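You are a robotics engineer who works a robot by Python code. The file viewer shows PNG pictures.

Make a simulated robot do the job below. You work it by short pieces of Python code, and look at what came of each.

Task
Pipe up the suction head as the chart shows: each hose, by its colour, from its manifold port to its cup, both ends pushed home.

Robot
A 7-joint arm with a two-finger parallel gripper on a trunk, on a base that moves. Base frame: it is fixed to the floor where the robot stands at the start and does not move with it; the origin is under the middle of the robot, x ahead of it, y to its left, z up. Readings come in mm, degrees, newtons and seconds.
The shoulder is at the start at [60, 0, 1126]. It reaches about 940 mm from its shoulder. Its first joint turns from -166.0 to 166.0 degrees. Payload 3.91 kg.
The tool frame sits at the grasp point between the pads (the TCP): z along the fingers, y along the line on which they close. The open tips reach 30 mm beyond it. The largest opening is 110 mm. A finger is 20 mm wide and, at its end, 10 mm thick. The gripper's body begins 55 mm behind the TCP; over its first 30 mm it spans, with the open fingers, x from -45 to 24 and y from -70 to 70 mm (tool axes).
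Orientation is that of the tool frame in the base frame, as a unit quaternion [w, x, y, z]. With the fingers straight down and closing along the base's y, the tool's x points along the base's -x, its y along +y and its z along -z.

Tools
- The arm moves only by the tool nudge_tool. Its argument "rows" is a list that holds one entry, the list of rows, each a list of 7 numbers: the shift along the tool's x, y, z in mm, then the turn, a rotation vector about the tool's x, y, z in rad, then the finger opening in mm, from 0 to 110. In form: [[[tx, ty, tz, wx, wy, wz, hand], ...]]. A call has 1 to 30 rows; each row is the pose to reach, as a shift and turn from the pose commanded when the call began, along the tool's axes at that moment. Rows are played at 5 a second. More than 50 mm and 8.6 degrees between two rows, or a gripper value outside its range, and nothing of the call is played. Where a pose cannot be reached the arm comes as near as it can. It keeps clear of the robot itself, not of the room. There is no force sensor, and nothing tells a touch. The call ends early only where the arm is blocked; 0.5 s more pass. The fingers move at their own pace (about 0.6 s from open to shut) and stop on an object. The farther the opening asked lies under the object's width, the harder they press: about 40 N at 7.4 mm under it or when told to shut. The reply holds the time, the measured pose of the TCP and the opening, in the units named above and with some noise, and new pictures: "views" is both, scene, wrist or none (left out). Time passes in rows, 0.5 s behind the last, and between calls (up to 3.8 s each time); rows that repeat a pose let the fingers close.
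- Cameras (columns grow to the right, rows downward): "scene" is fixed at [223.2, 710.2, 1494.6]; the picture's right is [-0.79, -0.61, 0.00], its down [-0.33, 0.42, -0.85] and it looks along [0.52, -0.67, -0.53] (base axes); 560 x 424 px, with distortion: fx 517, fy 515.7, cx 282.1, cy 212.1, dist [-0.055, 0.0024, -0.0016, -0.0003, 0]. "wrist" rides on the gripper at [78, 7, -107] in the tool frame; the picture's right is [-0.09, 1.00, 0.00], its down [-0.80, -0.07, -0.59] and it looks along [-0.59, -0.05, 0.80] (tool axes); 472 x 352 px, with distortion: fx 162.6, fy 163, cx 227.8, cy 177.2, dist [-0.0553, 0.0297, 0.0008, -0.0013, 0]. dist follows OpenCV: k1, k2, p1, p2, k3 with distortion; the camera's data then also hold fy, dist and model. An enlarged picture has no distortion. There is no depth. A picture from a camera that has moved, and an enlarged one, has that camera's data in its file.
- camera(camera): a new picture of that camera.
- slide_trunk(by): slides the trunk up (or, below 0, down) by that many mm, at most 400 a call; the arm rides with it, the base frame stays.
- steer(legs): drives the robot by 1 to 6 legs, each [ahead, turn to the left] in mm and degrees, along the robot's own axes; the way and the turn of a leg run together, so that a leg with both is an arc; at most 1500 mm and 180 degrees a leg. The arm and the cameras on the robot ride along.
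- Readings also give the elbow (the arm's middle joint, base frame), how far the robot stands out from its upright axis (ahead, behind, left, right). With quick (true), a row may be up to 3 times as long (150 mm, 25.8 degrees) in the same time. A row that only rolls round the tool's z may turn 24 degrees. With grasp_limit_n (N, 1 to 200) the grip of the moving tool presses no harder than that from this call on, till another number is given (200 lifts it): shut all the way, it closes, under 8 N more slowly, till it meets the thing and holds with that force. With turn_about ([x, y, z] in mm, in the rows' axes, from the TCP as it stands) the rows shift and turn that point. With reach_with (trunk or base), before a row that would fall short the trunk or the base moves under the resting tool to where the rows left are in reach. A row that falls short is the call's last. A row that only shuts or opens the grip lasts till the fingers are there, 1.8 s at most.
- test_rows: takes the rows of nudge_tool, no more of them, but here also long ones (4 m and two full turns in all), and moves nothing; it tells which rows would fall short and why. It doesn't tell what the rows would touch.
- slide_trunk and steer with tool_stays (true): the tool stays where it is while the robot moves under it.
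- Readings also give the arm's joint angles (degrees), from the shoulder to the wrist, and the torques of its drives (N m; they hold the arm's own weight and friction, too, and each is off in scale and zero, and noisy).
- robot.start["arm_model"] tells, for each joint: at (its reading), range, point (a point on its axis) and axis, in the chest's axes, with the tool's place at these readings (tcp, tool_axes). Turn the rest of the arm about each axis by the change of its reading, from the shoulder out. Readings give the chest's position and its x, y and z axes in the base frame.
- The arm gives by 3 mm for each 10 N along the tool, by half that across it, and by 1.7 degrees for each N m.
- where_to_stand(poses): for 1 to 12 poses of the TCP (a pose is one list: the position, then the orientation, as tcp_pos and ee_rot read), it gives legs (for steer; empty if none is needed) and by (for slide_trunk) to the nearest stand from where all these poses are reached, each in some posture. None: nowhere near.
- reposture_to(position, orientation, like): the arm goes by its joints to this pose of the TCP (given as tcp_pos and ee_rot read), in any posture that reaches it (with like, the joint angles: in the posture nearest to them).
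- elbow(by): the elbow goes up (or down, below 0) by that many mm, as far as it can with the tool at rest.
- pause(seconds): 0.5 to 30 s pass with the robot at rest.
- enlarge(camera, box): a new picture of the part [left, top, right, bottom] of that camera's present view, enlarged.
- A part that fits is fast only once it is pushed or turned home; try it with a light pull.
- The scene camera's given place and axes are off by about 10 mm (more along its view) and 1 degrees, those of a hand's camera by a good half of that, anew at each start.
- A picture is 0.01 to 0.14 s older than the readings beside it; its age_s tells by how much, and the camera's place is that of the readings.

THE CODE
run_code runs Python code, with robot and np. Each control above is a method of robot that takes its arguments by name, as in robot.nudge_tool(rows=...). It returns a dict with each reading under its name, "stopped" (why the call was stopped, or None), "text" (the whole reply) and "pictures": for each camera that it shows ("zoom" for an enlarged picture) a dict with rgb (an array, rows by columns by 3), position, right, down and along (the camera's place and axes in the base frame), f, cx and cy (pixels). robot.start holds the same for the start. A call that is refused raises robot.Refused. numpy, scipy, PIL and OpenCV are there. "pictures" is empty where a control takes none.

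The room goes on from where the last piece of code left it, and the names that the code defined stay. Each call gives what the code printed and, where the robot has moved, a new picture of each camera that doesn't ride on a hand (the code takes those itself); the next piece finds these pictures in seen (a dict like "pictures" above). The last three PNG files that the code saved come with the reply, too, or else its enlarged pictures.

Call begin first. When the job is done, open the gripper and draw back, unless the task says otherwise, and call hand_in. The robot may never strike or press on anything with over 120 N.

Request:
begin()

```text
The code runs in /workdir/runs/start0.
time_s: 0.0
tcp_pos: [394.2, -256.2, 1244.6]
ee_rot: [0.0, 0.0, 1.0, 0.0]
gripper_width: 110.0
joint angles: [27.2, 5.4, -11.0, 99.2, 1.1, 75.5, -38.4]
joint torques: [-0.7, -11.78, -0.16, -7.83, -0.06, -0.05, 0.02]
elbow: [119.3, -39.5, 1502.4]
trunk travel left (down, up): [-571.0, 39.0]
robot x, y, heading: [0.5, -2.5, 0.1]
stands out: [449.0, 250.0, 258.0, 325.0]
chest position: [0.2, -0.2, 1126.0]
chest axes: [[1.0, 0.0, 0.0], [0.0, 1.0, 0.0], [0.0, 0.0, 1.0]]
at 0 s; pictures: scene
```

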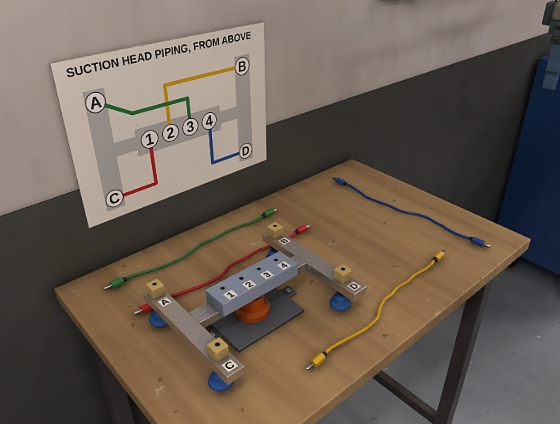

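```python
import json
s=robot.start
for k,v in s.items():
    if k!='pictures': print(k, v)
for k,v in s['pictures'].items():
    print(k,{a:b for a,b in v.items() if a!='rgb'})
r=robot.enlarge(camera='scene',box=[40,10,280,235])
r=robot.enlarge(camera='scene',box=[130,210,380,400])
r=robot.camera(camera='wrist')
print({a:b for a,b in r['pictures']['wrist'].items() if a!='rgb'})
from PIL import Image
Image.fromarray(r['pictures']['wrist']['rgb']).save('w.png')
```

```text
stopped None
text time_s: 0.0
tcp_pos: [394.2, -256.2, 1244.6]
ee_rot: [0.0, 0.0, 1.0, 0.0]
gripper_width: 110.0
joint angles: [27.2, 5.4, -11.0, 99.2, 1.1, 75.5, -38.4]
joint torques: [-0.7, -11.78, -0.16, -7.83, -0.06, -0.05, 0.02]
elbow: [119.3, -39.5, 1502.4]
trunk travel left (down, up): [-571.0, 39.0]
robot x, y, heading: [0.5, -2.5, 0.1]
stands out: [449.0, 250.0, 258.0, 325.0]
chest position: [0.2, -0.2, 1126.0]
chest axes: [[1.0, 0.0, 0.0], [0.0, 1.0, 0.0], [0.0, 0.0, 1.0]]
time_s 0.0
tcp_pos [394.2, -256.2, 1244.6]
ee_rot [0.0, 0.0, 1.0, 0.0]
gripper_width 110.0
joint angles [27.2, 5.4, -11.0, 99.2, 1.1, 75.5, -38.4]
joint torques [-0.7, -11.78, -0.16, -7.83, -0.06, -0.05, 0.02]
elbow [119.3, -39.5, 1502.4]
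trunk travel left (down, up) [-571.0, 39.0]
robot x, y, heading [0.5, -2.5, 0.1]
stands out [449.0, 250.0, 258.0, 325.0]
chest position [0.2, -0.2, 1126.0]
chest axes [[1.0, 0.0, 0.0], [0.0, 1.0, 0.0], [0.0, 0.0, 1.0]]
arm_model {'at': [27.17, 5.4, -11.0, 99.21, 1.07, 75.49, -38.39], 'range': [[-164.0, 164.0], [-84.0, 118.0], [-147.0, 147.0], [2.0, 147.0], [-164.0, 164.0], [-115.0, 115.0], [-172.0, 172.0]], 'point': [[60.0, 0.0, -159.9], [60.0, 0.0, 0.1], [69.5, -4.9, 113.6], [121.4, -39.6, 374.9], [214.2, -112.3, 383.4], [394.8, -255.4, 323.8], [394.8, -255.4, 253.8]], 'axis': [[0.0, 0.0, -1.0], [0.4567, 0.8896, 0.0], [0.0837, -0.043, 0.9956], [0.6172, 0.7866, -0.0179], [0.7589, -0.6012, -0.2505], [0.621, 0.7838, 0.0001], [0.0001, 0.0001, -1.0]], 'slides': [False, False, False, False, False, False, False], 'tcp': [394.8, -255.3, 118.8], 'tool_axes': [[-1.0, -0.0001, -0.0001], [-0.0001, 1.0, 0.0001], [0.0001, 0.0001, -1.0]]}
scene {'position': array([ 223.2,  710.2, 1494.6]), 'right': array([-0.7903, -0.6127,  0.    ]), 'down': array([-0.326 ,  0.4205, -0.8467]), 'along': array([ 0.5188, -0.6691, -0.5321]), 'f': 517.0, 'cx': 282.1, 'cy': 212.1, 'fy': 515.7, 'dist': array([-0.055 ,  0.0024, -0.0016, -0.0003,  0.    ]), 'model': 'radial', 'age_s': 0.028}
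wrist {'position': array([ 317.8, -248.5, 1351.9]), 'right': array([ 0.088 ,  0.9961, -0.001 ]), 'down': array([ 0.8009, -0.0701,  0.5947]), 'along': array([ 0.5923, -0.0531, -0.804 ]), 'f': 162.6, 'cx': 227.8, 'cy': 177.2, 'fy': 163.0, 'dist': array([-0.0553,  0.0297,  0.0008, -0.0013,  0.    ]), 'model': 'radial', 'age_s': 0.03}
{'position': array([ 317.8, -248.5, 1351.9]), 'right': array([ 0.088 ,  0.9961, -0.001 ]), 'down': array([ 0.8009, -0.0701,  0.5947]), 'along': array([ 0.5923, -0.0531, -0.804 ]), 'f': 162.6, 'cx': 227.8, 'cy': 177.2, 'fy': 163.0, 'dist': array([-0.0553,  0.0297,  0.0008, -0.0013,  0.    ]), 'model': 'radial', 'age_s': 0.03}
at 0 s; pictures: w.png
```

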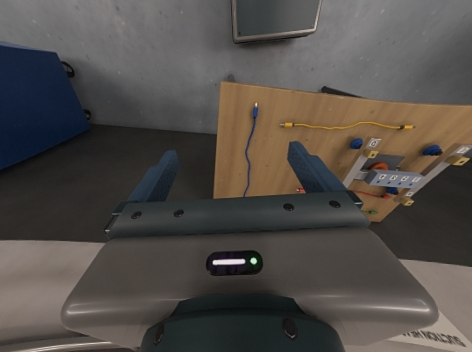

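```python
r=robot.enlarge(camera='scene',box=[40,10,280,235])
print({a:b for a,b in r['pictures']['zoom'].items() if a!='rgb'}, r['pictures']['zoom']['rgb'].shape)
r=robot.enlarge(camera='scene',box=[130,210,380,400])
r=robot.enlarge(camera='scene',box=[310,150,530,290])
```

```text
{'position': array([ 223.2,  710.2, 1494.6]), 'right': array([-0.7903, -0.6127,  0.    ]), 'down': array([-0.326 ,  0.4205, -0.8467]), 'along': array([ 0.5188, -0.6691, -0.5321]), 'f': 945.4, 'cx': 507.5, 'cy': 377.0, 'age_s': 0.028} (420, 560, 3)
at 0 s; pictures: 005_zoom.png, 006_zoom.png, 007_zoom.png
```

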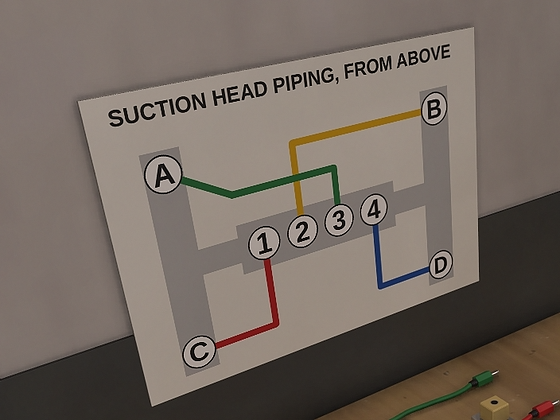

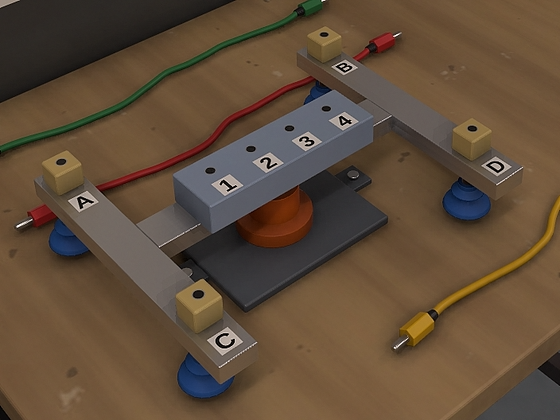

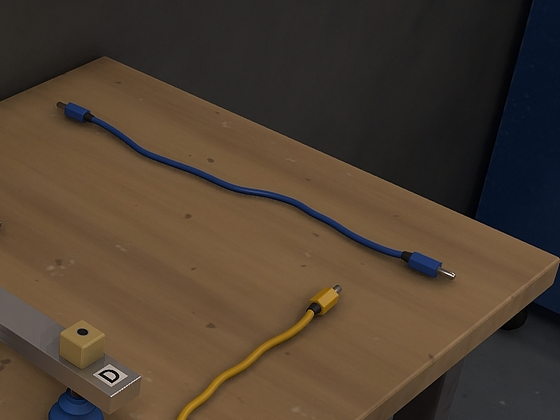

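```python
import cv2, numpy as np
from PIL import Image, ImageDraw
from scipy.spatial.transform import Rotation as Rot
np.set_printoptions(precision=2, suppress=True, linewidth=150)
def ray(c,u,v):
    if 'dist' in c and c.get('dist') is not None:
        K=np.array([[c['f'],0,c['cx']],[0,c.get('fy',c['f']),c['cy']],[0,0,1.]])
        p=cv2.undistortPointsIter(np.array([[[u,v]]],float),K,np.array(c['dist'],float),None,None,(3,100,1e-9))[0,0] if hasattr(cv2,'undistortPointsIter') else cv2.undistortPoints(np.array([[[u,v]]],float),K,np.array(c['dist'],float))[0,0]
    else:
        p=((u-c['cx'])/c['f'],(v-c['cy'])/c.get('fy',c['f']))
    d=np.array(c['right'])*p[0]+np.array(c['down'])*p[1]+np.array(c['along'])
    return np.array(c['position'],float), d/np.linalg.norm(d)
def proj(c,P):
    P=np.atleast_2d(np.array(P,float))-c['position']
    X=np.stack([P@c['right'],P@c['down'],P@c['along']],1)
    K=np.array([[c['f'],0,c['cx']],[0,c.get('fy',c['f']),c['cy']],[0,0,1.]])
    d=np.array(c['dist'],float) if c.get('dist') is not None else np.zeros(5)
    return cv2.projectPoints(X,np.zeros(3),np.zeros(3),K,d)[0][:,0]
def onz(c,u,v,z):
    o,d=ray(c,u,v); return o+d*(z-o[2])/d[2]
def tri(rays):
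    A=np.zeros((3,3));b=np.zeros(3)
    for o,d in rays:
        M=np.eye(3)-np.outer(d,d);A+=M;b+=M@o
    P=np.linalg.solve(A,b)
    return P,[round(float(np.linalg.norm(np.cross(P-o,d))),1) for o,d in rays]
S0=robot.start['pictures']['scene'];W0=robot.start['pictures']['wrist']
for n,a,b in [('blue',(482,243),(255.5,112)),('yel',(439,255),(288,125)),('yel2',(317,361),(407,127)),('corner',(530,238),(221,82)),('D',(343,269),(372,155))]:
    print(n,tri([ray(S0,*a),ray(W0,*b)]))
```

```text
blue (array([ 427.65, -186.33,  904.64]), [11.1, 11.1])
yel (array([474.7 , -95.39, 904.88]), [6.4, 6.4])
yel2 (array([514.66, 254.22, 893.67]), [4.9, 4.9])
corner (array([ 353.69, -269.92,  898.35]), [8.2, 8.2])
D (array([555.05, 123.67, 968.43]), [3.7, 3.7])
at 0 s; pictures: none, as the robot has not moved
```

```python
for n,a,z in [('c1',(530,238),898),('c2',(352,159),898),('c3',(55,289),898),('blue1',(482,243),905),('blue2',(340,181),905),('yel1',(439,255),905),('yel2',(317,361),905),('red1',(303,229),905),('red2',(141,309),905),('gr1',(269,213),905),('gr2',(115,283),905),('A',(154,285),975),('B',(275,226),975),('C',(218,343),975),('D',(343,269),975),('1',(222,287),975),('4',(277,260),975)]:
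    print(n,onz(S0,*a,z))
```

```text
c1 [ 345.42 -269.78  898.  ]
c2 [ 820.55 -356.54  898.  ]
c3 [964.96 409.26 898.  ]
blue1 [ 415.83 -181.66  905.  ]
blue2 [ 774.64 -225.2   905.  ]
yel1 [467.77 -92.35 905.  ]
yel2 [503.85 264.26 905.  ]
red1 [724.65  -6.02 905.  ]
red2 [797.28 351.54 905.  ]
gr1 [817.97 -11.18 905.  ]
gr2 [886.61 336.78 905.  ]
A [756.11 346.44 975.  ]
B [710.91 102.19 975.  ]
C [594.06 373.12 975.  ]
D [546.62 133.15 975.  ]
1 [669.86 284.88 975.  ]
4 [645.38 179.42 975.  ]
at 0 s; pictures: none, as the robot has not moved
```

```python
for i in range(4):
    r=robot.camera(camera='wrist'); print({k:v for k,v in r.items() if k not in('pictures','text')})
print(r['text'])
r=robot.pause(seconds=0.5);print(r['text'])
r=robot.pause(seconds=0.5);print(r['text'])
r=robot.pause(seconds=0.5);print(r['text'])
```

```text
{'stopped': None, 'taken': ''}
{'stopped': None, 'taken': ''}
{'stopped': None, 'taken': ''}
{'stopped': None, 'taken': ''}
taken
time_s: 0.5
tcp_pos: [394.3, -256.2, 1244.6]
ee_rot: [0.0, 0.0, 1.0, 0.0]
gripper_width: 110.0
joint angles: [27.2, 5.4, -11.0, 99.2, 1.1, 75.5, -38.4]
joint torques: [-0.76, -11.86, -0.29, -7.73, -0.05, -0.03, 0.02]
elbow: [119.3, -39.5, 1502.4]
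trunk travel left (down, up): [-571.0, 39.0]
robot x, y, heading: [0.5, -2.5, 0.1]
stands out: [450.0, 250.0, 258.0, 325.0]
chest position: [0.2, -0.2, 1126.0]
chest axes: [[1.0, 0.0, 0.0], [0.0, 1.0, 0.0], [0.0, 0.0, 1.0]]
time_s: 1.0
tcp_pos: [394.2, -256.2, 1244.6]
ee_rot: [0.0, 0.0, 1.0, 0.0]
gripper_width: 110.0
joint angles: [27.2, 5.4, -11.0, 99.2, 1.1, 75.5, -38.4]
joint torques: [-0.72, -11.75, -0.26, -7.86, -0.08, -0.04, 0.04]
elbow: [119.3, -39.5, 1502.4]
trunk travel left (down, up): [-571.0, 39.0]
robot x, y, heading: [0.5, -2.5, 0.1]
stands out: [449.0, 250.0, 258.0, 325.0]
chest position: [0.2, -0.2, 1126.0]
chest axes: [[1.0, 0.0, 0.0], [0.0, 1.0, 0.0], [0.0, 0.0, 1.0]]
time_s: 1.5
tcp_pos: [394.2, -256.2, 1244.6]
ee_rot: [0.0, 0.0, 1.0, 0.0]
gripper_width: 110.0
joint angles: [27.2, 5.4, -11.0, 99.2, 1.1, 75.5, -38.4]
joint torques: [-0.65, -11.65, -0.29, -7.84, -0.07, -0.05, 0.0]
elbow: [119.3, -39.5, 1502.4]
trunk travel left (down, up): [-571.0, 39.0]
robot x, y, heading: [0.5, -2.5, 0.1]
stands out: [449.0, 250.0, 258.0, 325.0]
chest position: [0.2, -0.2, 1126.0]
chest axes: [[1.0, 0.0, 0.0], [0.0, 1.0, 0.0], [0.0, 0.0, 1.0]]
at 2 s; pictures: scene
```

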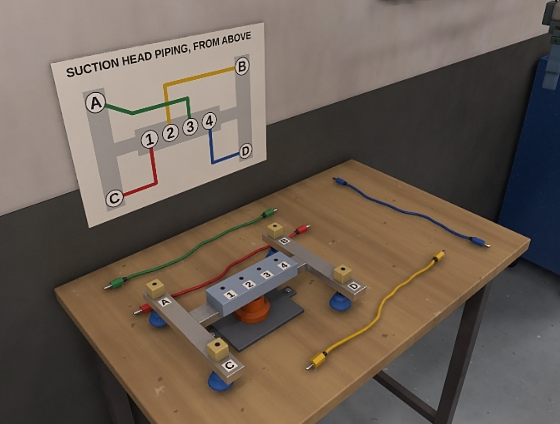

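```python
class St: pass
st=St()
def q2R(q): return Rot.from_quat([q[1],q[2],q[3],q[0]]).as_matrix()
def R2q(R):
    q=Rot.from_matrix(R).as_quat(); return [float(q[3]),float(q[0]),float(q[1]),float(q[2])]
def upd(r,sync=False):
    st.r=r; st.P=np.array(r['tcp_pos'],float); st.R=q2R(r['ee_rot']); st.w=r['gripper_width']
    if sync: st.cP=st.P.copy(); st.cR=st.R.copy()
upd(r,True); st.g=110.
def brief():
    r=st.r
    print('t',r['time_s'],'P',st.P,'dP',st.P-st.cP,'dR',np.degrees(Rot.from_matrix(st.R@st.cR.T).as_rotvec()),'w',st.w,'J',r['joint angles'],'stop',r['stopped'])
def mkrows(poses,P0=None,R0=None):
    P0=st.cP if P0 is None else P0; R0=st.cR if R0 is None else R0
    return [[float(x) for x in list(R0.T@(P-P0))+list(Rot.from_matrix(R0.T@R).as_rotvec())+[g]] for P,R,g in poses]
def interp(P0,R0,P1,R1,g,step=40,ang=7):
    rv=Rot.from_matrix(R1@R0.T).as_rotvec()
    n=max(1,int(np.ceil(np.linalg.norm(P1-P0)/step)),int(np.ceil(np.degrees(np.linalg.norm(rv))/ang)))
    return [(P0+(P1-P0)*i/n,Rot.from_rotvec(rv*i/n).as_matrix()@R0,g) for i in range(1,n+1)]
def play(poses,quiet=False,**kw):
    for i in range(0,len(poses),30):
        ch=poses[i:i+30]
        r=robot.nudge_tool(rows=[mkrows(ch)],**kw)
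        upd(r); st.cP,st.cR,st.g=ch[-1][0].copy(),ch[-1][1].copy(),ch[-1][2]
        if r['stopped'] or np.linalg.norm(st.P-st.cP)>15:
            print('!!!',r['text']); brief(); upd(r,True); raise RuntimeError('stopped')
    if not quiet: brief()
    return r
def move(P=None,R=None,g=None,step=40,ang=7,**kw):
    P=st.cP if P is None else np.array(P,float); R=st.cR if R is None else R; g=st.g if g is None else g
    return play(interp(st.cP,st.cR,P,R,g,step,ang),**kw)
def test(P,R):
    r=robot.test_rows(rows=[mkrows([(np.array(P,float),R,st.g)])]); return r['text']
def wcam(name=None):
    c=robot.camera(camera='wrist')['pictures']['wrist']; c['P']=st.P.copy(); c['R']=st.R.copy()
    if name: Image.fromarray(c['rgb']).resize((944,704),Image.LANCZOS).save(name+'.png')
    return c
def zoom(cam,box,name=None):
    c=robot.enlarge(camera=cam,box=[int(round(b)) for b in box])['pictures']['zoom']; c['P']=st.P.copy(); c['R']=st.R.copy()
    if name: Image.fromarray(c['rgb']).save(name+'.png')
    return c
Rdown=np.diag([-1.,1,-1])
def Rz(a): return Rot.from_euler('z',a,degrees=True).as_matrix()
def Ry(a): return Rot.from_euler('y',a,degrees=True).as_matrix()
def Rx(a): return Rot.from_euler('x',a,degrees=True).as_matrix()
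print(test([660,240,1150],Rz(-10)@Rdown))
move([640,200,1200],Rz(-10)@Rdown)
print(st.r['text'])
W1=wcam('w')
```

```text
every row is in reach
t 4.9 P [ 640.9  198.1 1200.5] dP [ 0.9 -1.9  0.5] dR [ 0.11 -0.01  0.02] w 110.0 J [-15.2, 37.7, 7.2, 58.5, -4.3, 83.9, 31.2] stop None
time_s: 4.9
tcp_pos: [640.9, 198.1, 1200.5]
ee_rot: [0.0, 0.087, 0.996, 0.001]
gripper_width: 110.0
joint angles: [-15.2, 37.7, 7.2, 58.5, -4.3, 83.9, 31.2]
joint torques: [-0.43, -22.59, 0.71, -7.67, 0.08, -0.12, -0.04]
elbow: [311.7, 73.3, 1400.4]
joints allow a turn about the tool's z of: [150.0, -220.0]
trunk travel left (down, up): [-571.0, 39.0]
robot x, y, heading: [0.5, -2.5, 0.1]
stands out: [691.0, 250.0, 270.0, 258.0]
chest position: [0.3, -0.2, 1126.0]
chest axes: [[1.0, 0.0, -0.0001], [0.0, 1.0, 0.0001], [0.0001, -0.0001, 1.0]]
at 5 s; pictures: scene, w.png
```

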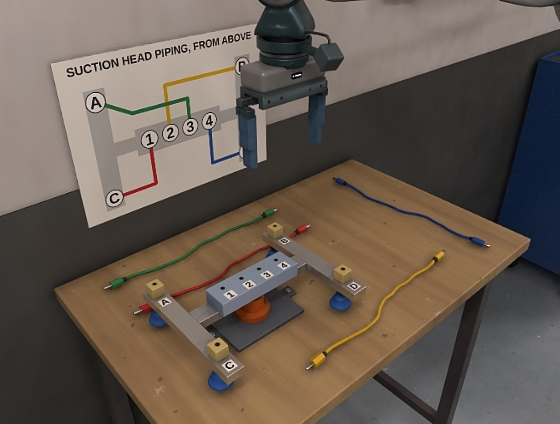

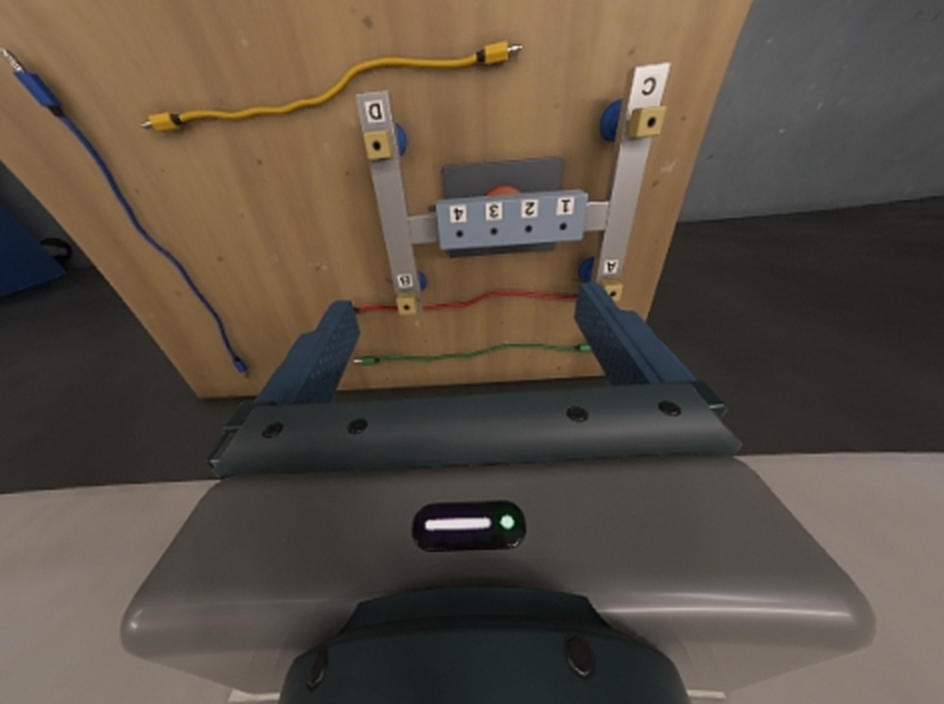

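```python
z1=zoom('wrist',[215,80,300,140],'a'); print({a:b for a,b in z1.items() if a!='rgb'},z1['rgb'].shape)
z2=zoom('wrist',[215,0,295,58],'b')
z3=zoom('scene',[230,10,370,180],'c')
```

```text
{'position': array([ 567.1,  219.8, 1305.8]), 'right': array([0.26, 0.97, 0.  ]), 'down': array([ 0.78, -0.21,  0.6 ]), 'along': array([ 0.58, -0.15, -0.8 ]), 'f': 881.2, 'cx': 70.1, 'cy': 545.6, 'age_s': 0.017, 'P': array([ 640.9,  198.1, 1200.5]), 'R': array([[-0.98,  0.17,  0.  ],
       [ 0.17,  0.98,  0.  ],
       [ 0.  ,  0.  , -1.  ]])} (351, 472, 3)
at 5 s; pictures: a.png, b.png, c.png
```

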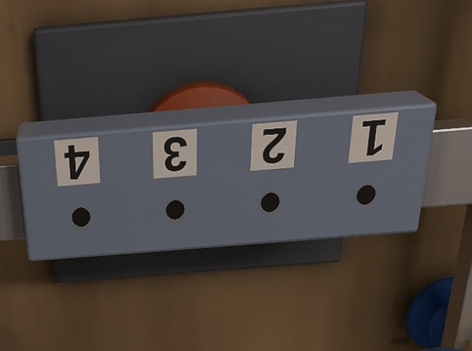

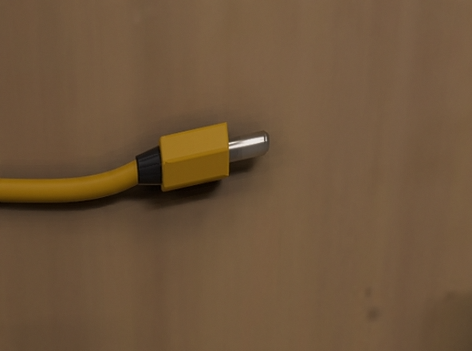

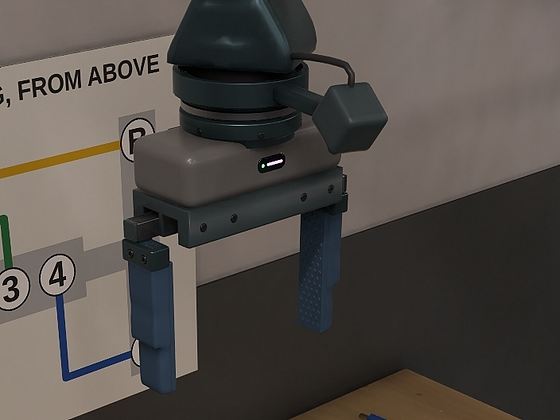

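```python
H={}
for n,(u,v) in {'1':(563,226),'2':(528,229),'3':(494,231),'4':(460,233),'A':(612,292),'B':(406,307),'C':(651,121),'D':(377,146)}.items():
    H[n]=onz(W1,u/2-.25,v/2-.25,975)
print(H)
def findhole(c,P,rad=3.6,tol=14):
    # c: zoom picture; returns the centre of the dark round blob nearest to the projection of P
    uv=proj(c,P)[0]; dist=(np.array(P)-c['position'])@c['along']; s=c['f']/dist
    g=c['rgb'].astype(float).max(2); g=cv2.GaussianBlur(g,(0,0),0.8)
    m=(g<52).astype(np.uint8)
    n,lab,stt,cen=cv2.connectedComponentsWithStats(m)
    best=None
    for i in range(1,n):
        a=stt[i,4]
        if not (0.2*np.pi*(rad*s)**2<a<2.6*np.pi*(rad*s)**2): continue
        d=np.linalg.norm(cen[i]-uv)/s
        if d>tol: continue
        mm=(lab==i).astype(np.uint8)
        ring=(cv2.dilate(mm,np.ones((11,11),np.uint8))>0)&~(cv2.dilate(mm,np.ones((5,5),np.uint8))>0)
        lo=np.median(g[mm>0]); hi=np.median(g[ring])
        if np.percentile(g[ring],5)<0.7*hi or hi<70: continue
        reg=cv2.dilate(mm,np.ones((5,5),np.uint8))>0
        w=np.clip((hi*0.85-g)/(hi*0.85-lo*1.0-0.15*(hi-lo)),0,1)*reg
        yy,xx=np.mgrid[:g.shape[0],:g.shape[1]]
        c0=np.array([(w*xx).sum(),(w*yy).sum()])/w.sum()
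        cov=np.cov(np.stack([xx[reg],yy[reg]]),aweights=w[reg]+1e-9); ev=np.linalg.eigvalsh(cov)
        fill=w.sum()/(4*np.pi*np.sqrt(ev[0]*ev[1]))
        if fill<0.88: continue
        if best is None or d<best[0]: best=(d,c0,2*np.sqrt(ev)/s,fill)
    return best
def zoomat(cam,base,P,half=39,name=None):
    uv=proj(base,P)[0]; Wd,Hh=(472,352) if cam=='wrist' else (560,424)
    hw,hh=half,half*0.745
    if not(3<uv[0]<Wd-3 and 3<uv[1]<Hh-3): return None
    u=np.clip(uv[0],hw,Wd-hw); v=np.clip(uv[1],hh,Hh-hh)
    return zoom(cam,[u-hw,v-hh,u+hw,v+hh],name)
OBS=[]
def observe(names='1234ABCD',tag=None,tol=14):
    b=wcam(); out=[]
    for n in names:
        z=zoomat('wrist',b,H[n])
        if z is None: continue
        f=findhole(z,H[n],tol=tol)
        if f is None: continue
        OBS.append(dict(n=n,uv=f[1],c={k:v for k,v in z.items() if k!='rgb'},tag=tag)); out.append((n,round(f[0],1),f[2].round(1).tolist()))
    print(tag,out); return b
observe(tag=0)
Image.fromarray(W1['rgb']).save('a.png')
```

```text
{'1': array([678.32, 300.25, 975.  ]), '2': array([672.55, 266.08, 975.  ]), '3': array([665.95, 232.94, 975.  ]), '4': array([659.21, 199.72, 975.  ]), 'A': array([764.68, 348.76, 975.  ]), 'B': array([723.52, 119.16, 975.  ]), 'C': array([610.07, 379.08, 975.  ]), 'D': array([568.15, 148.91, 975.  ])}
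0 [('1', np.float64(1.0), [3.1, 3.8]), ('2', np.float64(1.0), [3.2, 3.7]), ('3', np.float64(0.8), [3.3, 3.6]), ('4', np.float64(1.1), [3.3, 3.5]), ('B', np.float64(1.2), [3.0, 3.5]), ('C', np.float64(1.4), [3.1, 4.7]), ('D', np.float64(0.0), [3.3, 4.2])]
at 5 s; pictures: a.png
```

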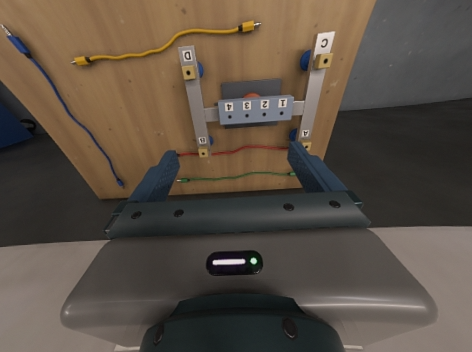

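```python
move([394,-200,1244],Rdown)
r=robot.steer(legs=[[0,59.5],[197,0],[0,-69.5]]); upd(r,True); print(r['text'])
W=wcam('w')
```

```text
t 7.8 P [ 395.6 -197.7 1243. ] dP [ 1.6  2.3 -1. ] dR [0.23 0.23 0.11] w 110.0 J [20.7, 0.7, -10.1, 104.7, 0.2, 74.7, -31.0] stop None
time_s: 14.9
tcp_pos: [453.5, -94.9, 1244.6]
ee_rot: [-0.001, 0.09, 0.996, 0.0]
gripper_width: 110.0
joint angles: [20.6, 0.7, -10.0, 104.7, 0.0, 74.7, -30.7]
joint torques: [-1.01, -10.34, 0.04, -7.75, -0.11, -0.07, 0.07]
elbow: [193.1, 130.7, 1507.2]
trunk travel left (down, up): [-571.0, 39.0]
robot x, y, heading: [96.0, 171.7, -10.3]
stands out: [449.0, 253.0, 258.0, 268.0]
chest position: [100.4, 170.4, 1126.4]
chest axes: [[0.9835, -0.1811, 0.0], [0.1811, 0.9835, 0.0], [0.0, 0.0, 1.0]]
at 15 s; pictures: scene, w.png
```

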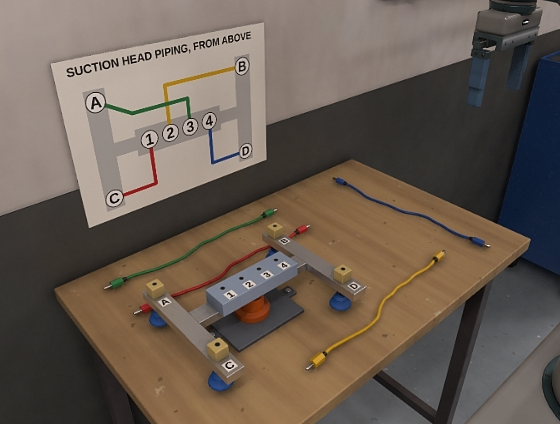

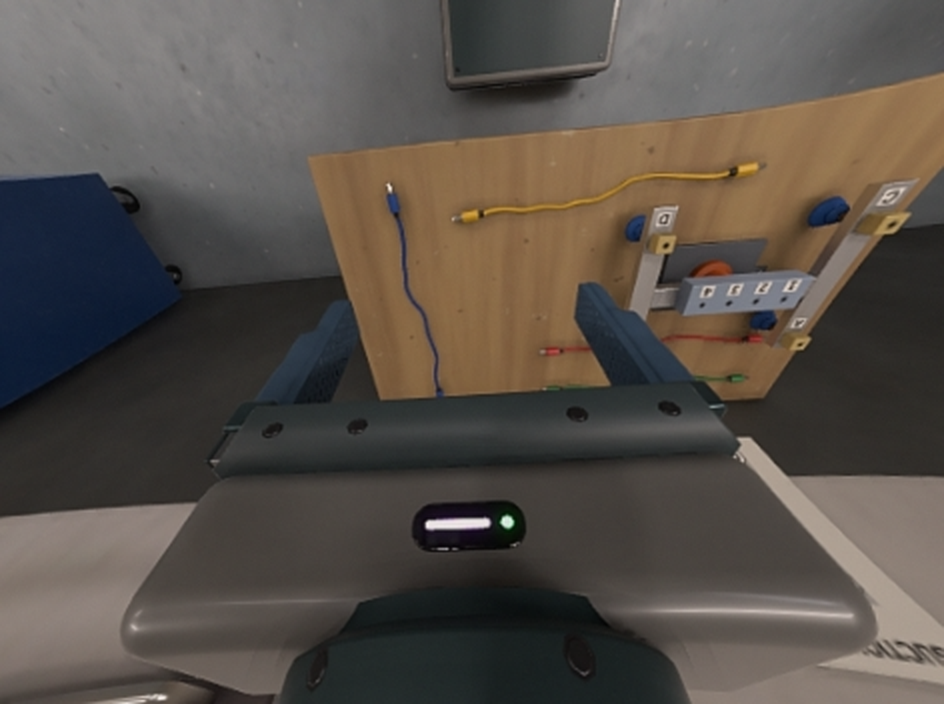

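```python
def RT(yaw,th): return Rz(yaw)@Ry(-th)@Rdown
def settle(t=0.7,sync=False):
    r=robot.pause(seconds=t); upd(r,sync)
OBS.clear()
views=[([660,240,1150],-10,0),([720,240,1100],-10,0),([650,250,1090],-10,25),([690,260,1100],35,10),([690,240,1100],-55,10)]
for i,(P,yaw,th) in enumerate(views):
    move(P,RT(yaw,th),quiet=True); settle(); brief()
    observe(tag=i)
W=wcam('w')
```

```text
t 18.3 P [ 660.6  239.2 1148.9] dP [ 0.6 -0.8 -1.1] dR [ 0.1  -0.12  0.02] w 110.0 J [-10.9, 21.5, 11.0, 93.5, -4.3, 65.3, 22.5] stop None
0 [('1', np.float64(1.2), [3.2, 3.7]), ('2', np.float64(1.6), [3.3, 3.5]), ('3', np.float64(1.2), [3.3, 3.4]), ('4', np.float64(1.2), [3.2, 3.5]), ('C', np.float64(1.7), [3.2, 4.6]), ('D', np.float64(2.5), [3.2, 4.4])]
t 19.8 P [ 719.   238.7 1097.3] dP [-1.  -1.3 -2.7] dR [ 0.1  -0.12  0.02] w 110.0 J [-11.6, 32.8, 10.0, 84.2, -5.9, 63.5, 22.2] stop None
1 [('1', np.float64(4.1), [3.2, 3.9]), ('2', np.float64(4.2), [3.2, 3.8]), ('3', np.float64(4.6), [3.2, 3.8]), ('4', np.float64(5.4), [3.1, 3.8]), ('A', np.float64(4.3), [2.8, 3.7]), ('B', np.float64(8.1), [2.8, 3.7])]
t 21.8 P [ 650.2  247.8 1090.8] dP [ 0.2 -2.2  0.8] dR [-0.36  0.22  0.04] w 110.0 J [-23.6, 15.0, 1.5, 117.4, -24.2, 26.9, 44.2] stop None
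2 [('1', np.float64(2.1), [2.7, 3.6]), ('2', np.float64(3.3), [2.9, 3.4]), ('3', np.float64(3.0), [2.9, 3.3]), ('4', np.float64(3.0), [2.7, 3.5]), ('A', np.float64(4.2), [2.1, 3.8]), ('B', np.float64(7.9), [2.1, 3.6]), ('D', np.float64(6.1), [2.6, 5.2])]
t 24.3 P [ 689.1  256.1 1099.7] dP [-0.9 -3.9 -0.3] dR [ 0.04  0.27 -0.3 ] w 110.0 J [-2.1, 25.9, 22.5, 97.8, -7.3, 49.3, -18.9] stop None
3 [('1', np.float64(2.6), [3.0, 3.5]), ('2', np.float64(2.1), [3.2, 3.5]), ('3', np.float64(2.0), [3.3, 3.8]), ('4', np.float64(1.6), [3.2, 4.1]), ('A', np.float64(3.5), [2.4, 3.4]), ('B', np.float64(2.4), [2.8, 4.5]), ('C', np.float64(4.8), [2.7, 4.3])]
t 28.0 P [ 689.   238.8 1099.4] dP [-1.  -1.2 -0.6] dR [-0.06 -0.18  0.03] w 110.0 J [-25.3, 26.3, -3.7, 94.9, -9.3, 55.1, 71.7] stop None
4 [('1', np.float64(6.7), [3.2, 4.0]), ('2', np.float64(6.9), [3.3, 3.6]), ('3', np.float64(7.2), [3.2, 3.4]), ('4', np.float64(7.8), [2.9, 3.5]), ('A', np.float64(7.9), [2.8, 4.6]), ('B', np.float64(10.7), [2.4, 3.4]), ('D', np.float64(11.7), [2.6, 4.1])]
at 28 s; pictures: scene, w.png
```

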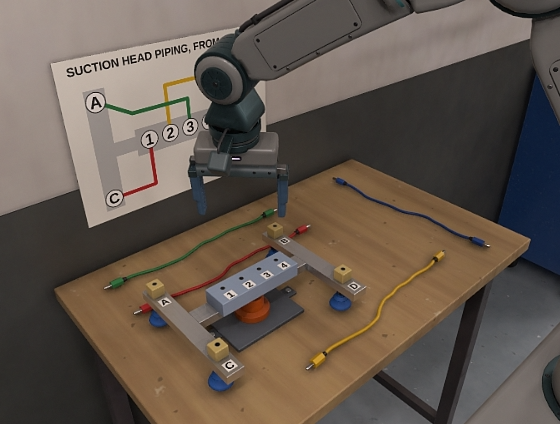

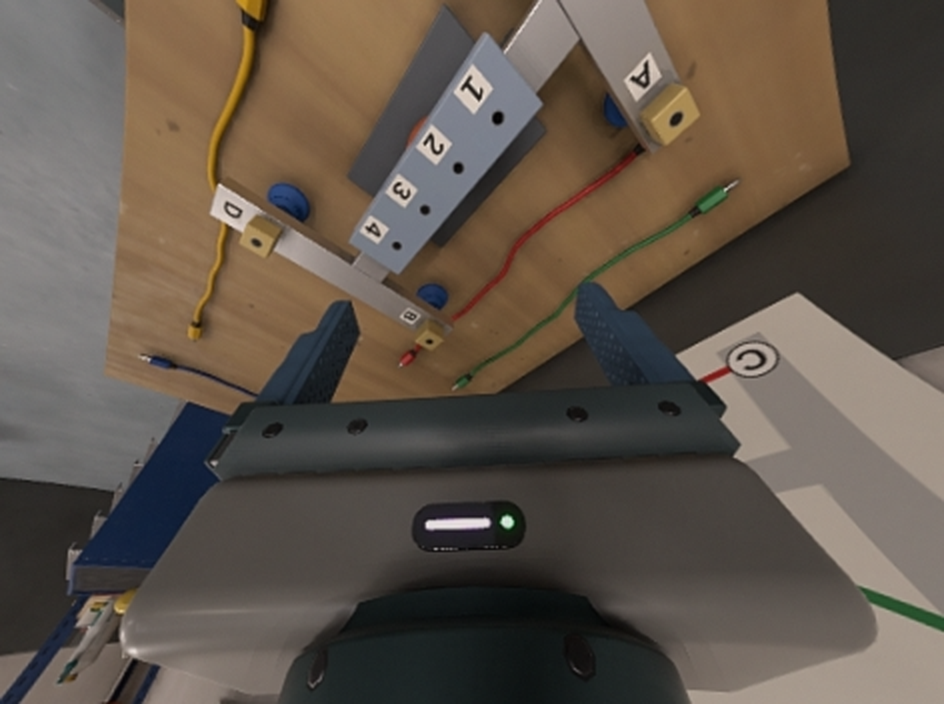

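```python
from scipy.optimize import least_squares
views=[([670,230,1120],-100,10),([640,130,1090],-10,0),([640,360,1090],-10,0),([690,270,1120],80,10),([640,250,1060],-10,40)]
for i,(P,yaw,th) in enumerate(views):
    move(P,RT(yaw,th),quiet=True); settle(); brief()
    observe(tag=5+i,tol=16)
def corr(c,x):
    c=dict(c); M=np.stack([c['right'],c['down'],c['along']],1)
    U,_,Vt=np.linalg.svd(M); M=U@Vt
    c['position']=np.array(c['position'])+M@x[:3]
    M=M@Rot.from_rotvec(np.radians(x[3:6])).as_matrix()
    c['right'],c['down'],c['along']=M.T
    if len(x)>6:
        c['f']=c['f']*(1+x[6]/100)
        if 'fy' in c: c['fy']=c['fy']*(1+x[6]/100)
    return c
names='1234ABCD'
def fit(obs,nx=6):
    def res(p):
        x=p[:nx];Hs=p[nx:].reshape(-1,3);o=[]
        for ob in obs:
            c=corr(ob['c'],x);P=Hs[names.index(ob['n'])]
            d=(P-c['position'])@c['along']
            o+=list((proj(c,P)[0]-ob['uv'])*d/c['f'])
        return np.array(o)
    s=least_squares(res,np.r_[np.zeros(nx),np.concatenate([H[n] for n in names])],loss='soft_l1',f_scale=0.5)
    return s.x[:nx],s.x[nx:].reshape(-1,3),s.fun.reshape(-1,2)
for nx in (6,7):
    x,Hs,e=fit(OBS,nx); print(x,'rms',np.sqrt((e**2).mean())); print(Hs)
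    for t in sorted({o['tag'] for o in OBS}):
        ee=e[[o['tag']==t for o in OBS]]; print(t,len(ee),ee.mean(0),ee.std(0))
```

```text
t 30.6 P [ 670.6  229.3 1118.9] dP [ 0.6 -0.7 -1.1] dR [ 0.05 -0.25 -0.24] w 110.0 J [-31.6, 26.3, -13.3, 92.0, -3.9, 65.4, 111.0] stop None
5 [('1', np.float64(9.3), [3.3, 4.3]), ('2', np.float64(8.5), [3.3, 3.8]), ('3', np.float64(8.9), [3.3, 3.4]), ('4', np.float64(9.6), [3.1, 3.3]), ('B', np.float64(11.2), [2.6, 3.6]), ('D', np.float64(11.3), [2.6, 3.5])]
t 34.2 P [ 639.8  129.3 1089.9] dP [-0.2 -0.7 -0.1] dR [-0.34  0.03 -0.21] w 110.0 J [-3.5, 21.4, 4.2, 103.9, -2.3, 54.7, 8.5] stop None
6 [('1', np.float64(6.8), [2.7, 4.2]), ('2', np.float64(5.8), [2.8, 4.0]), ('3', np.float64(6.0), [2.9, 3.8]), ('4', np.float64(6.1), [3.0, 3.6]), ('A', np.float64(9.1), [2.3, 4.2]), ('B', np.float64(5.3), [2.8, 3.3]), ('D', np.float64(6.1), [3.3, 4.1])]
t 36.5 P [ 640.1  358.5 1090.2] dP [ 0.1 -1.5  0.2] dR [ 0.11 -0.01 -0.21] w 110.0 J [-24.5, 26.8, 11.2, 95.8, -5.8, 57.8, 37.4] stop None
7 [('1', np.float64(6.3), [2.9, 3.4]), ('2', np.float64(7.0), [2.8, 3.5]), ('4', np.float64(6.5), [2.6, 3.7]), ('A', np.float64(9.6), [2.6, 3.4]), ('B', np.float64(11.6), [2.2, 3.8]), ('C', np.float64(6.3), [1.3, 9.6]), ('D', np.float64(10.4), [2.6, 4.6])]
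t 40.3 P [ 690.4  269.1 1119.8] dP [ 0.4 -0.9 -0.2] dR [-0.05  0.08 -0.18] w 110.0 J [5.0, 29.6, 32.9, 91.3, -7.4, 59.4, -63.0] stop None
8 [('1', np.float64(5.6), [3.2, 3.5]), ('2', np.float64(5.4), [3.4, 3.6]), ('3', np.float64(6.1), [3.4, 4.0]), ('4', np.float64(6.9), [3.4, 4.6]), ('A', np.float64(6.5), [2.7, 3.5])]
t 44.1 P [ 639.9  248.6 1059.6] dP [-0.1 -1.4 -0.4] dR [-0.14 -0.13 -0.05] w 110.0 J [-74.2, 23.7, -53.1, 129.9, -11.6, -1.1, 41.1] stop None
9 [('1', np.float64(4.2), [2.1, 3.6]), ('2', np.float64(4.9), [2.2, 3.4]), ('3', np.float64(4.6), [2.2, 3.3]), ('4', np.float64(4.5), [2.1, 3.4]), ('A', np.float64(7.6), [1.5, 3.8]), ('B', np.float64(10.1), [1.5, 3.7]), ('D', np.float64(8.5), [2.2, 5.6])]
[-4.96  4.76 -6.08  0.03  0.28 -0.51] rms 1.1227986465610027
[[681.75 299.11 968.65]
 [675.58 263.72 968.66]
 [669.44 228.37 968.42]
 [663.16 192.89 968.55]
 [777.51 354.43 962.19]
 [734.32 108.35 962.23]
 [609.9  380.21 968.03]
 [567.21 137.29 962.4 ]]
0 6 [-0.4   0.03] [0.47 0.06]
1 6 [-0.86 -0.3 ] [0.27 0.14]
2 7 [-0.45 -0.08] [0.18 0.14]
3 7 [ 0.91 -0.29] [0.62 0.3 ]
4 7 [-0.55  0.91] [0.09 0.42]
5 6 [ 0.19 -1.42] [0.11 0.44]
6 7 [0.19 0.58] [0.18 0.1 ]
7 7 [ 2.18 -0.  ] [3.41 0.36]
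8 5 [-0.15  0.19] [0.06 0.16]
9 7 [0.41 0.01] [0.48 0.11]
[-4.93  4.76 -5.86  0.03  0.27 -0.51 -0.11] rms 1.1217144956229552
[[681.75 299.11 968.68]
 [675.58 263.72 968.69]
 [669.44 228.38 968.45]
 [663.16 192.91 968.59]
 [777.52 354.44 962.21]
 [734.32 108.34 962.25]
 [609.9  380.2  968.07]
 [567.22 137.33 962.51]]
0 6 [-0.4   0.04] [0.46 0.06]
1 6 [-0.86 -0.31] [0.27 0.15]
2 7 [-0.46 -0.08] [0.18 0.15]
3 7 [ 0.9  -0.29] [0.62 0.31]
4 7 [-0.54  0.9 ] [0.09 0.44]
5 6 [ 0.18 -1.41] [0.1  0.46]
6 7 [0.19 0.57] [0.19 0.09]
7 7 [ 2.2  -0.01] [3.4  0.35]
8 5 [-0.14  0.19] [0.06 0.18]
9 7 [0.4  0.01] [0.46 0.1 ]
at 44 s; pictures: scene, 134_zoom.png, 135_zoom.png, 136_zoom.png
```

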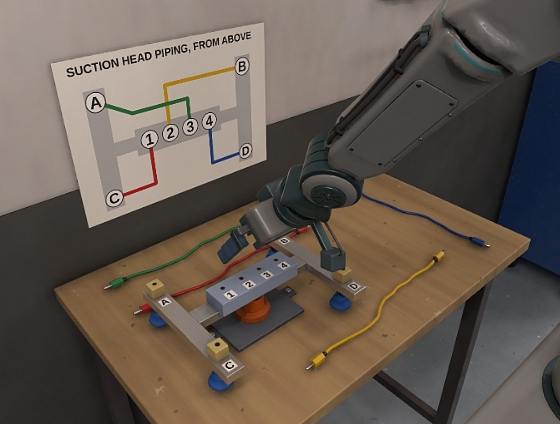

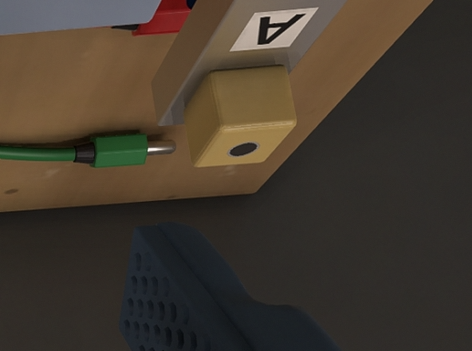

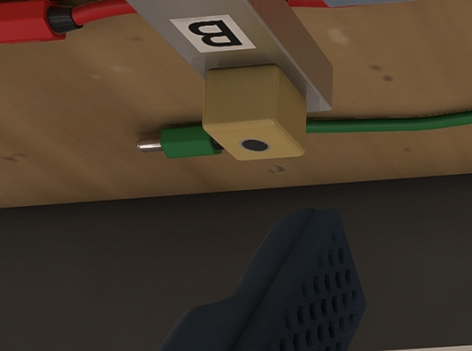

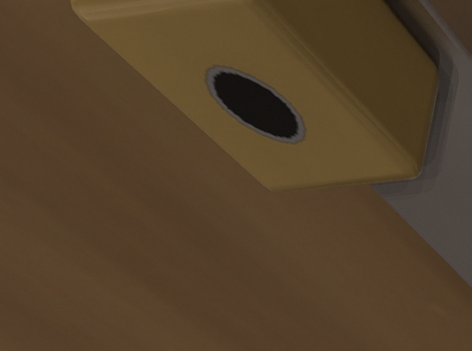

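```python
OBS=[o for o in OBS if not(o['tag']==7 and o['n']=='C')]
XW,Hs,e=fit(OBS,6); print(XW,np.sqrt((e**2).mean())); print(Hs)
for n,P in zip(names,Hs): H[n]=P.copy()
# free per-view pose: shape of the head
tags=sorted({o['tag'] for o in OBS})
def res2(p):
    Hs=p[:24].reshape(-1,3);o=[]
    for ob in OBS:
        i=tags.index(ob['tag']); c=corr(corr(ob['c'],XW),p[24+6*i:30+6*i]);P=Hs[names.index(ob['n'])]
        o+=list((proj(c,P)[0]-ob['uv'])*((P-c['position'])@c['along'])/c['f']/0.05)
    pr=p[24:].reshape(-1,6)/np.array([.7,.7,.7,.15,.15,.15])
    return np.r_[o,pr.ravel()]
s=least_squares(res2,np.r_[Hs.ravel(),np.zeros(6*len(tags))],loss='soft_l1')
H2=s.x[:24].reshape(-1,3); print(H2); print('rms',0.05*np.sqrt((s.fun[:2*len(OBS)]**2).mean())); print(s.x[24:].reshape(-1,6))
ctr=H2[:4].mean(0); ev=H2[0]-H2[3]; yawH=np.degrees(np.arctan2(ev[1],ev[0]))-90; print(ctr,yawH)
print((H2-ctr)@Rz(yawH))
move([640,200,1200],RT(-10,10)); 
```

```text
[-5.12  4.73 -6.14  0.03  0.28 -0.47] 0.5974905647694841
[[681.75 299.09 968.61]
 [675.56 263.69 968.6 ]
 [669.4  228.33 968.36]
 [663.09 192.84 968.46]
 [777.59 354.41 962.17]
 [734.23 108.22 962.09]
 [611.16 385.75 958.4 ]
 [567.08 137.3  962.34]]
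[[681.18 298.82 969.98]
 [675.   263.67 969.98]
 [668.76 228.5  969.95]
 [662.59 193.32 969.8 ]
 [776.35 353.54 963.79]
 [733.41 109.34 963.37]
 [610.27 382.67 964.86]
 [567.35 138.61 964.14]]
rms 0.026271802130590168
[[ 0.27  0.07  0.15  0.04 -0.04 -0.06]
 [-0.6  -0.32 -0.58  0.02 -0.04 -0.06]
 [-0.38 -0.17  0.08 -0.11 -0.02  0.05]
 [-0.05 -0.33 -0.96 -0.11  0.21  0.18]
 [-0.5   0.32 -0.06 -0.15 -0.04 -0.18]
 [ 0.9  -1.31 -0.55 -0.11 -0.22 -0.14]
 [ 1.89 -0.03  0.4  -0.05 -0.13  0.  ]
 [ 0.34  0.22 -0.34 -0.01  0.03  0.03]
 [ 0.4   0.01 -0.19 -0.11  0.03  0.03]
 [-0.2  -0.28  1.48 -0.11  0.09  0.1 ]]
[671.88 246.08 969.92] -9.992164663867456
[[   0.01   53.55    0.05]
 [   0.02   17.87    0.05]
 [  -0.03  -17.85    0.02]
 [   0.01  -53.57   -0.13]
 [  84.24  123.97   -6.13]
 [  84.32 -123.98   -6.55]
 [ -84.38  123.83   -5.07]
 [ -84.3  -123.98   -5.79]]
t 45.6 P [ 639.5  198.4 1199.4] dP [-0.5 -1.6 -0.6] dR [-0.06 -0.02  0.09] w 110.0 J [-42.5, 12.0, -30.6, 100.7, 4.7, 59.2, 10.4] stop None
at 46 s; pictures: scene
```

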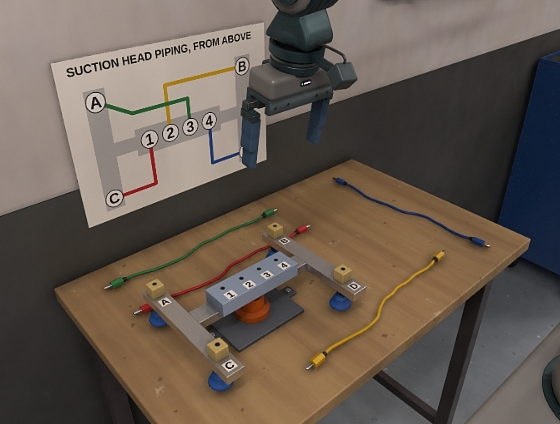

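```python
G={'1':(0,54,0),'2':(0,18,0),'3':(0,-18,0),'4':(0,-54,0),'A':(85,125,-6),'B':(85,-125,-6),'C':(-85,125,-6),'D':(-85,-125,-6)}
def res3(p):
    o=[]
    for ob in OBS:
        i=tags.index(ob['tag']); c=corr(corr(ob['c'],p[:6]),p[10+6*i:16+6*i]);P=p[6:9]+Rz(p[9])@G[ob['n']]
        o+=list((proj(c,P)[0]-ob['uv'])*((P-c['position'])@c['along'])/c['f']/0.05)
    pr=p[10:].reshape(-1,6)/np.array([.7,.7,.7,.15,.15,.15])
    return np.r_[o,pr.ravel()]
s=least_squares(res3,np.r_[XW,ctr,yawH,np.zeros(6*len(tags))],loss='soft_l1')
print(s.x[:10],'rms',0.05*np.sqrt((s.fun[:2*len(OBS)]**2).mean())); print(s.x[10:].reshape(-1,6))
XW=s.x[:6].copy(); ctr=s.x[6:9].copy(); yawH=s.x[9]
for n in names: H[n]=ctr+Rz(yawH)@G[n]
SO=[]
Sb=robot.camera(camera='scene')['pictures']['scene']
for n in names:
    z=zoomat('scene',Sb,H[n],half=47); f=findhole(z,H[n],tol=30)
    print(n,f)
    if f: SO.append((n,z,f[1]))
```

```text
[ -4.7    3.12  -7.13  -0.28   0.12  -0.37 672.07 245.85 968.03 -10.17] rms 0.028746769270297318
[[ 0.31  0.28 -0.09  0.09 -0.07 -0.05]
 [-0.91  0.19 -0.29  0.03 -0.03 -0.04]
 [-0.44 -0.29 -0.11 -0.06 -0.04 -0.02]
 [ 0.46  0.11 -0.7   0.01  0.06  0.02]
 [-1.08  0.85  0.18 -0.07  0.08 -0.05]
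 [-0.06 -0.55 -0.21  0.06 -0.03  0.06]
 [ 0.78 -0.11  0.4  -0.01 -0.12  0.02]
 [ 1.16  0.08  0.12  0.05  0.05  0.04]
 [ 0.07  0.11 -0.08 -0.02  0.    0.04]
 [-0.31 -0.64  1.12 -0.07  0.08 -0.02]]
1 (np.float64(19.833158378573536), array([355.54, 185.3 ]), array([2.33, 3.57]), np.float64(0.9911044095297243))
2 (np.float64(13.96361070271715), array([242.46, 245.15]), array([2.4 , 3.67]), np.float64(0.9906797946484001))
3 (np.float64(13.080467030518097), array([246.03, 242.96]), array([2.34, 3.65]), np.float64(0.9898846542465749))
4 (np.float64(12.237580366987347), array([249.7 , 243.86]), array([2.29, 3.65]), np.float64(0.9903005982404689))
A (np.float64(20.360171311359668), array([355.21, 184.04]), array([2.33, 3.74]), np.float64(0.9867117667370776))
B (np.float64(21.735592715722568), array([350.24, 190.69]), array([2.06, 3.67]), np.float64(0.9808135742432499))
C (np.float64(18.631688075276937), array([359.32, 180.12]), array([2.72, 3.67]), np.float64(0.9898475254799185))
D (np.float64(20.581514719884158), array([349.21, 190.26]), array([2.3 , 3.71]), np.float64(0.984506304169124))
at 46 s; pictures: 146_zoom.png, 147_zoom.png, 148_zoom.png
```

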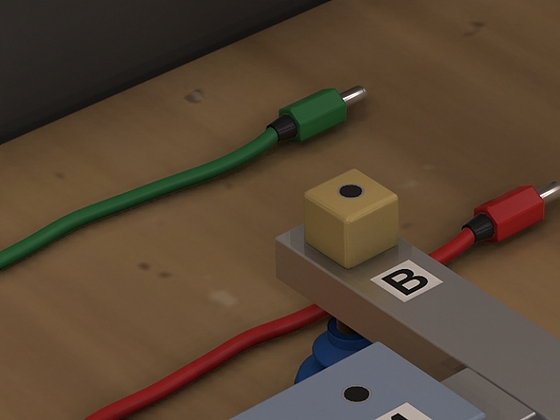

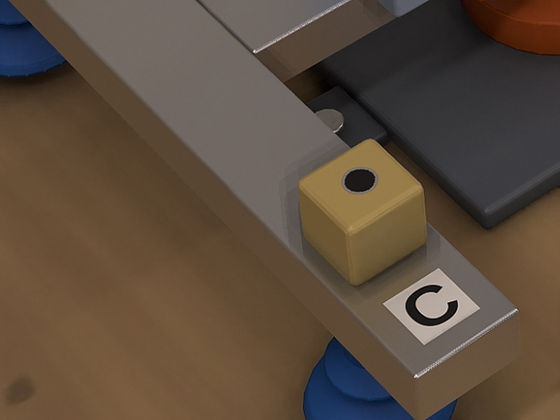

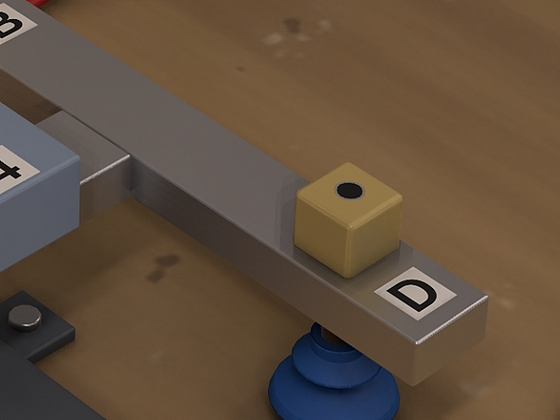

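```python
def fitS(SO,x0):
    def r_(x): return np.r_[np.concatenate([proj(corr(z,x),H[n])[0]-uv for n,z,uv in SO])/0.3,x/np.array([10,10,20,1,1,1])]
    s=least_squares(r_,x0); return s.x,s.fun[:-6]*0.3
XS,e=fitS([o for o in SO if o[0] in '1ABCD'],np.zeros(6)); print(XS,e)
SO=[]
for n in names:
    z=zoomat('scene',corr(Sb,XS),H[n],half=47); f=findhole(corr(z,XS),H[n],tol=5)
    if f: SO.append((n,z,f[1]))
XS,e=fitS(SO,XS); print(XS,e)
_zoom=zoom
def zoom(cam,box,name=None,raw=False):
    c=_zoom(cam,box,name)
    return c if raw else corr(c,XW if cam=='wrist' else XS)
_wcam=wcam
def wcam(name=None): return corr(_wcam(name),XW)
def scam(): return corr(robot.camera(camera='scene')['pictures']['scene'],XS)
Sb=scam(); Wb=wcam('w')
for n,a in [('c1',(530,238)),('c2',(352,159)),('c3',(55,289))]:
    print(n,(onz(Sb,*a,892)-ctr)@Rz(yawH))
Py=onz(Sb,317,361,900)
za=zoomat('scene',Sb,Py,47,'a'); zb=zoomat('wrist',Wb,Py,39,'b')
```

```text
[-11.14   7.16   1.76   0.08  -0.6   -0.24] [ 0.02  0.02 -0.01  0.04  0.01 -0.06 -0.01 -0.04 -0.01  0.04]
[-11.24   7.07   1.68   0.07  -0.59  -0.25] [-0.18 -0.12 -0.11 -0.07  0.22  0.08  0.19  0.13  0.06  0.01 -0.09 -0.01 -0.    0.07 -0.08 -0.08]
c1 [-213.31 -550.7   -76.03]
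c2 [ 270.48 -548.47  -76.03]
c3 [269.22 231.24 -76.03]
at 46 s; pictures: w.png, a.png
```

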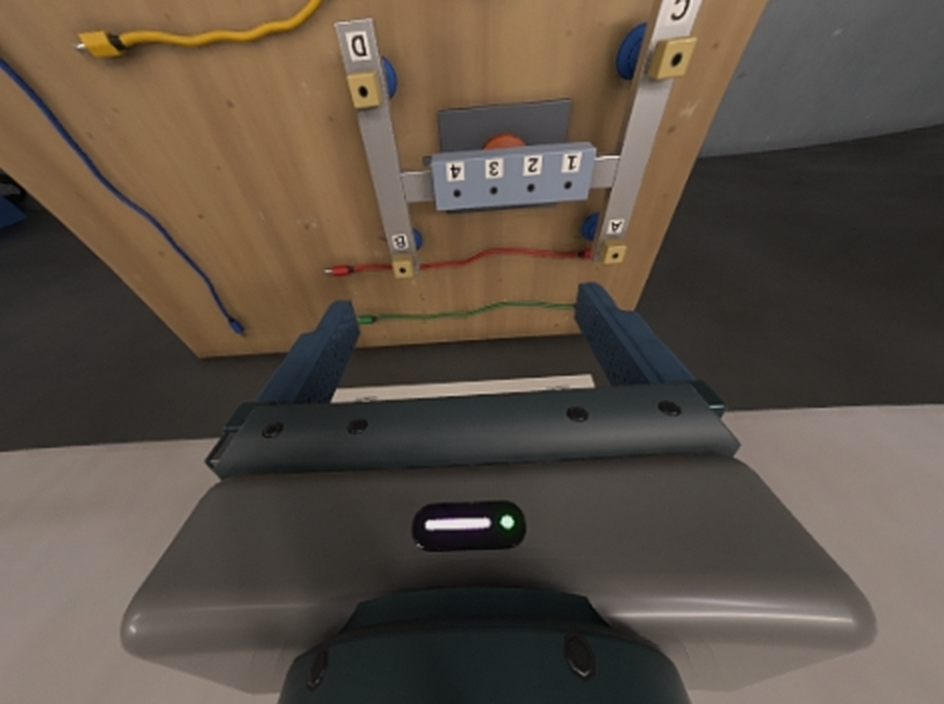

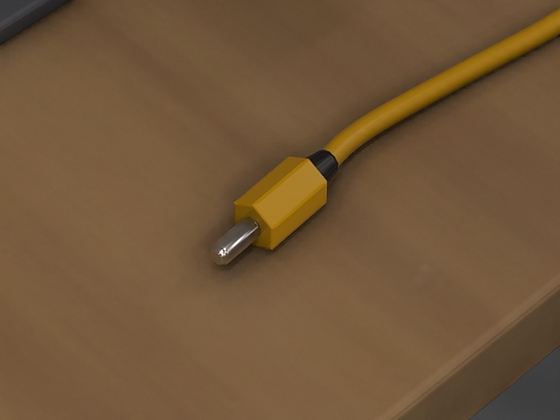

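```python
RH=Rz(yawH)
def toH(P): return (np.array(P)-ctr)@RH
def frH(*p):
    p=np.array(p[0] if len(p)==1 else p,float); return ctr+RH@p
for n,a,b in [('chartLR',(267,160),(335/2,389/2)),('chartLL',(89.5,227),(592/2,375/2)),('c2',(352,159),(198/2,357/2)),('red',(303,229),(341/2,270.5/2)),('yel',(439,255),(98/2,43/2))]:
    P,e=tri([ray(Sb,*a),ray(Wb,b[0]-.25,b[1]-.25)]); print(n,P,toH(P),e)
Pr=onz(Sb,303,229,900)
za=zoomat('scene',Sb,Pr,47,'a'); zb=zoomat('wrist',Wb,Pr,39,'b')
```

```text
chartLR [907.82 -78.4  971.18] [ 289.3  -277.53    3.16] [0.3, 0.3]
chartLL [980.9  332.71 974.24] [288.64 140.02   6.21] [0.3, 0.3]
c2 [ 848.42 -355.6   884.73] [ 279.77 -560.87  -83.29] [0.9, 0.9]
red [748.61  -0.52 891.67] [ 118.84 -228.99  -76.36] [0.8, 0.8]
yel [488.13 -90.08 892.06] [-121.74 -363.13  -75.97] [0.3, 0.3]
at 46 s; pictures: a.png, b.png
```

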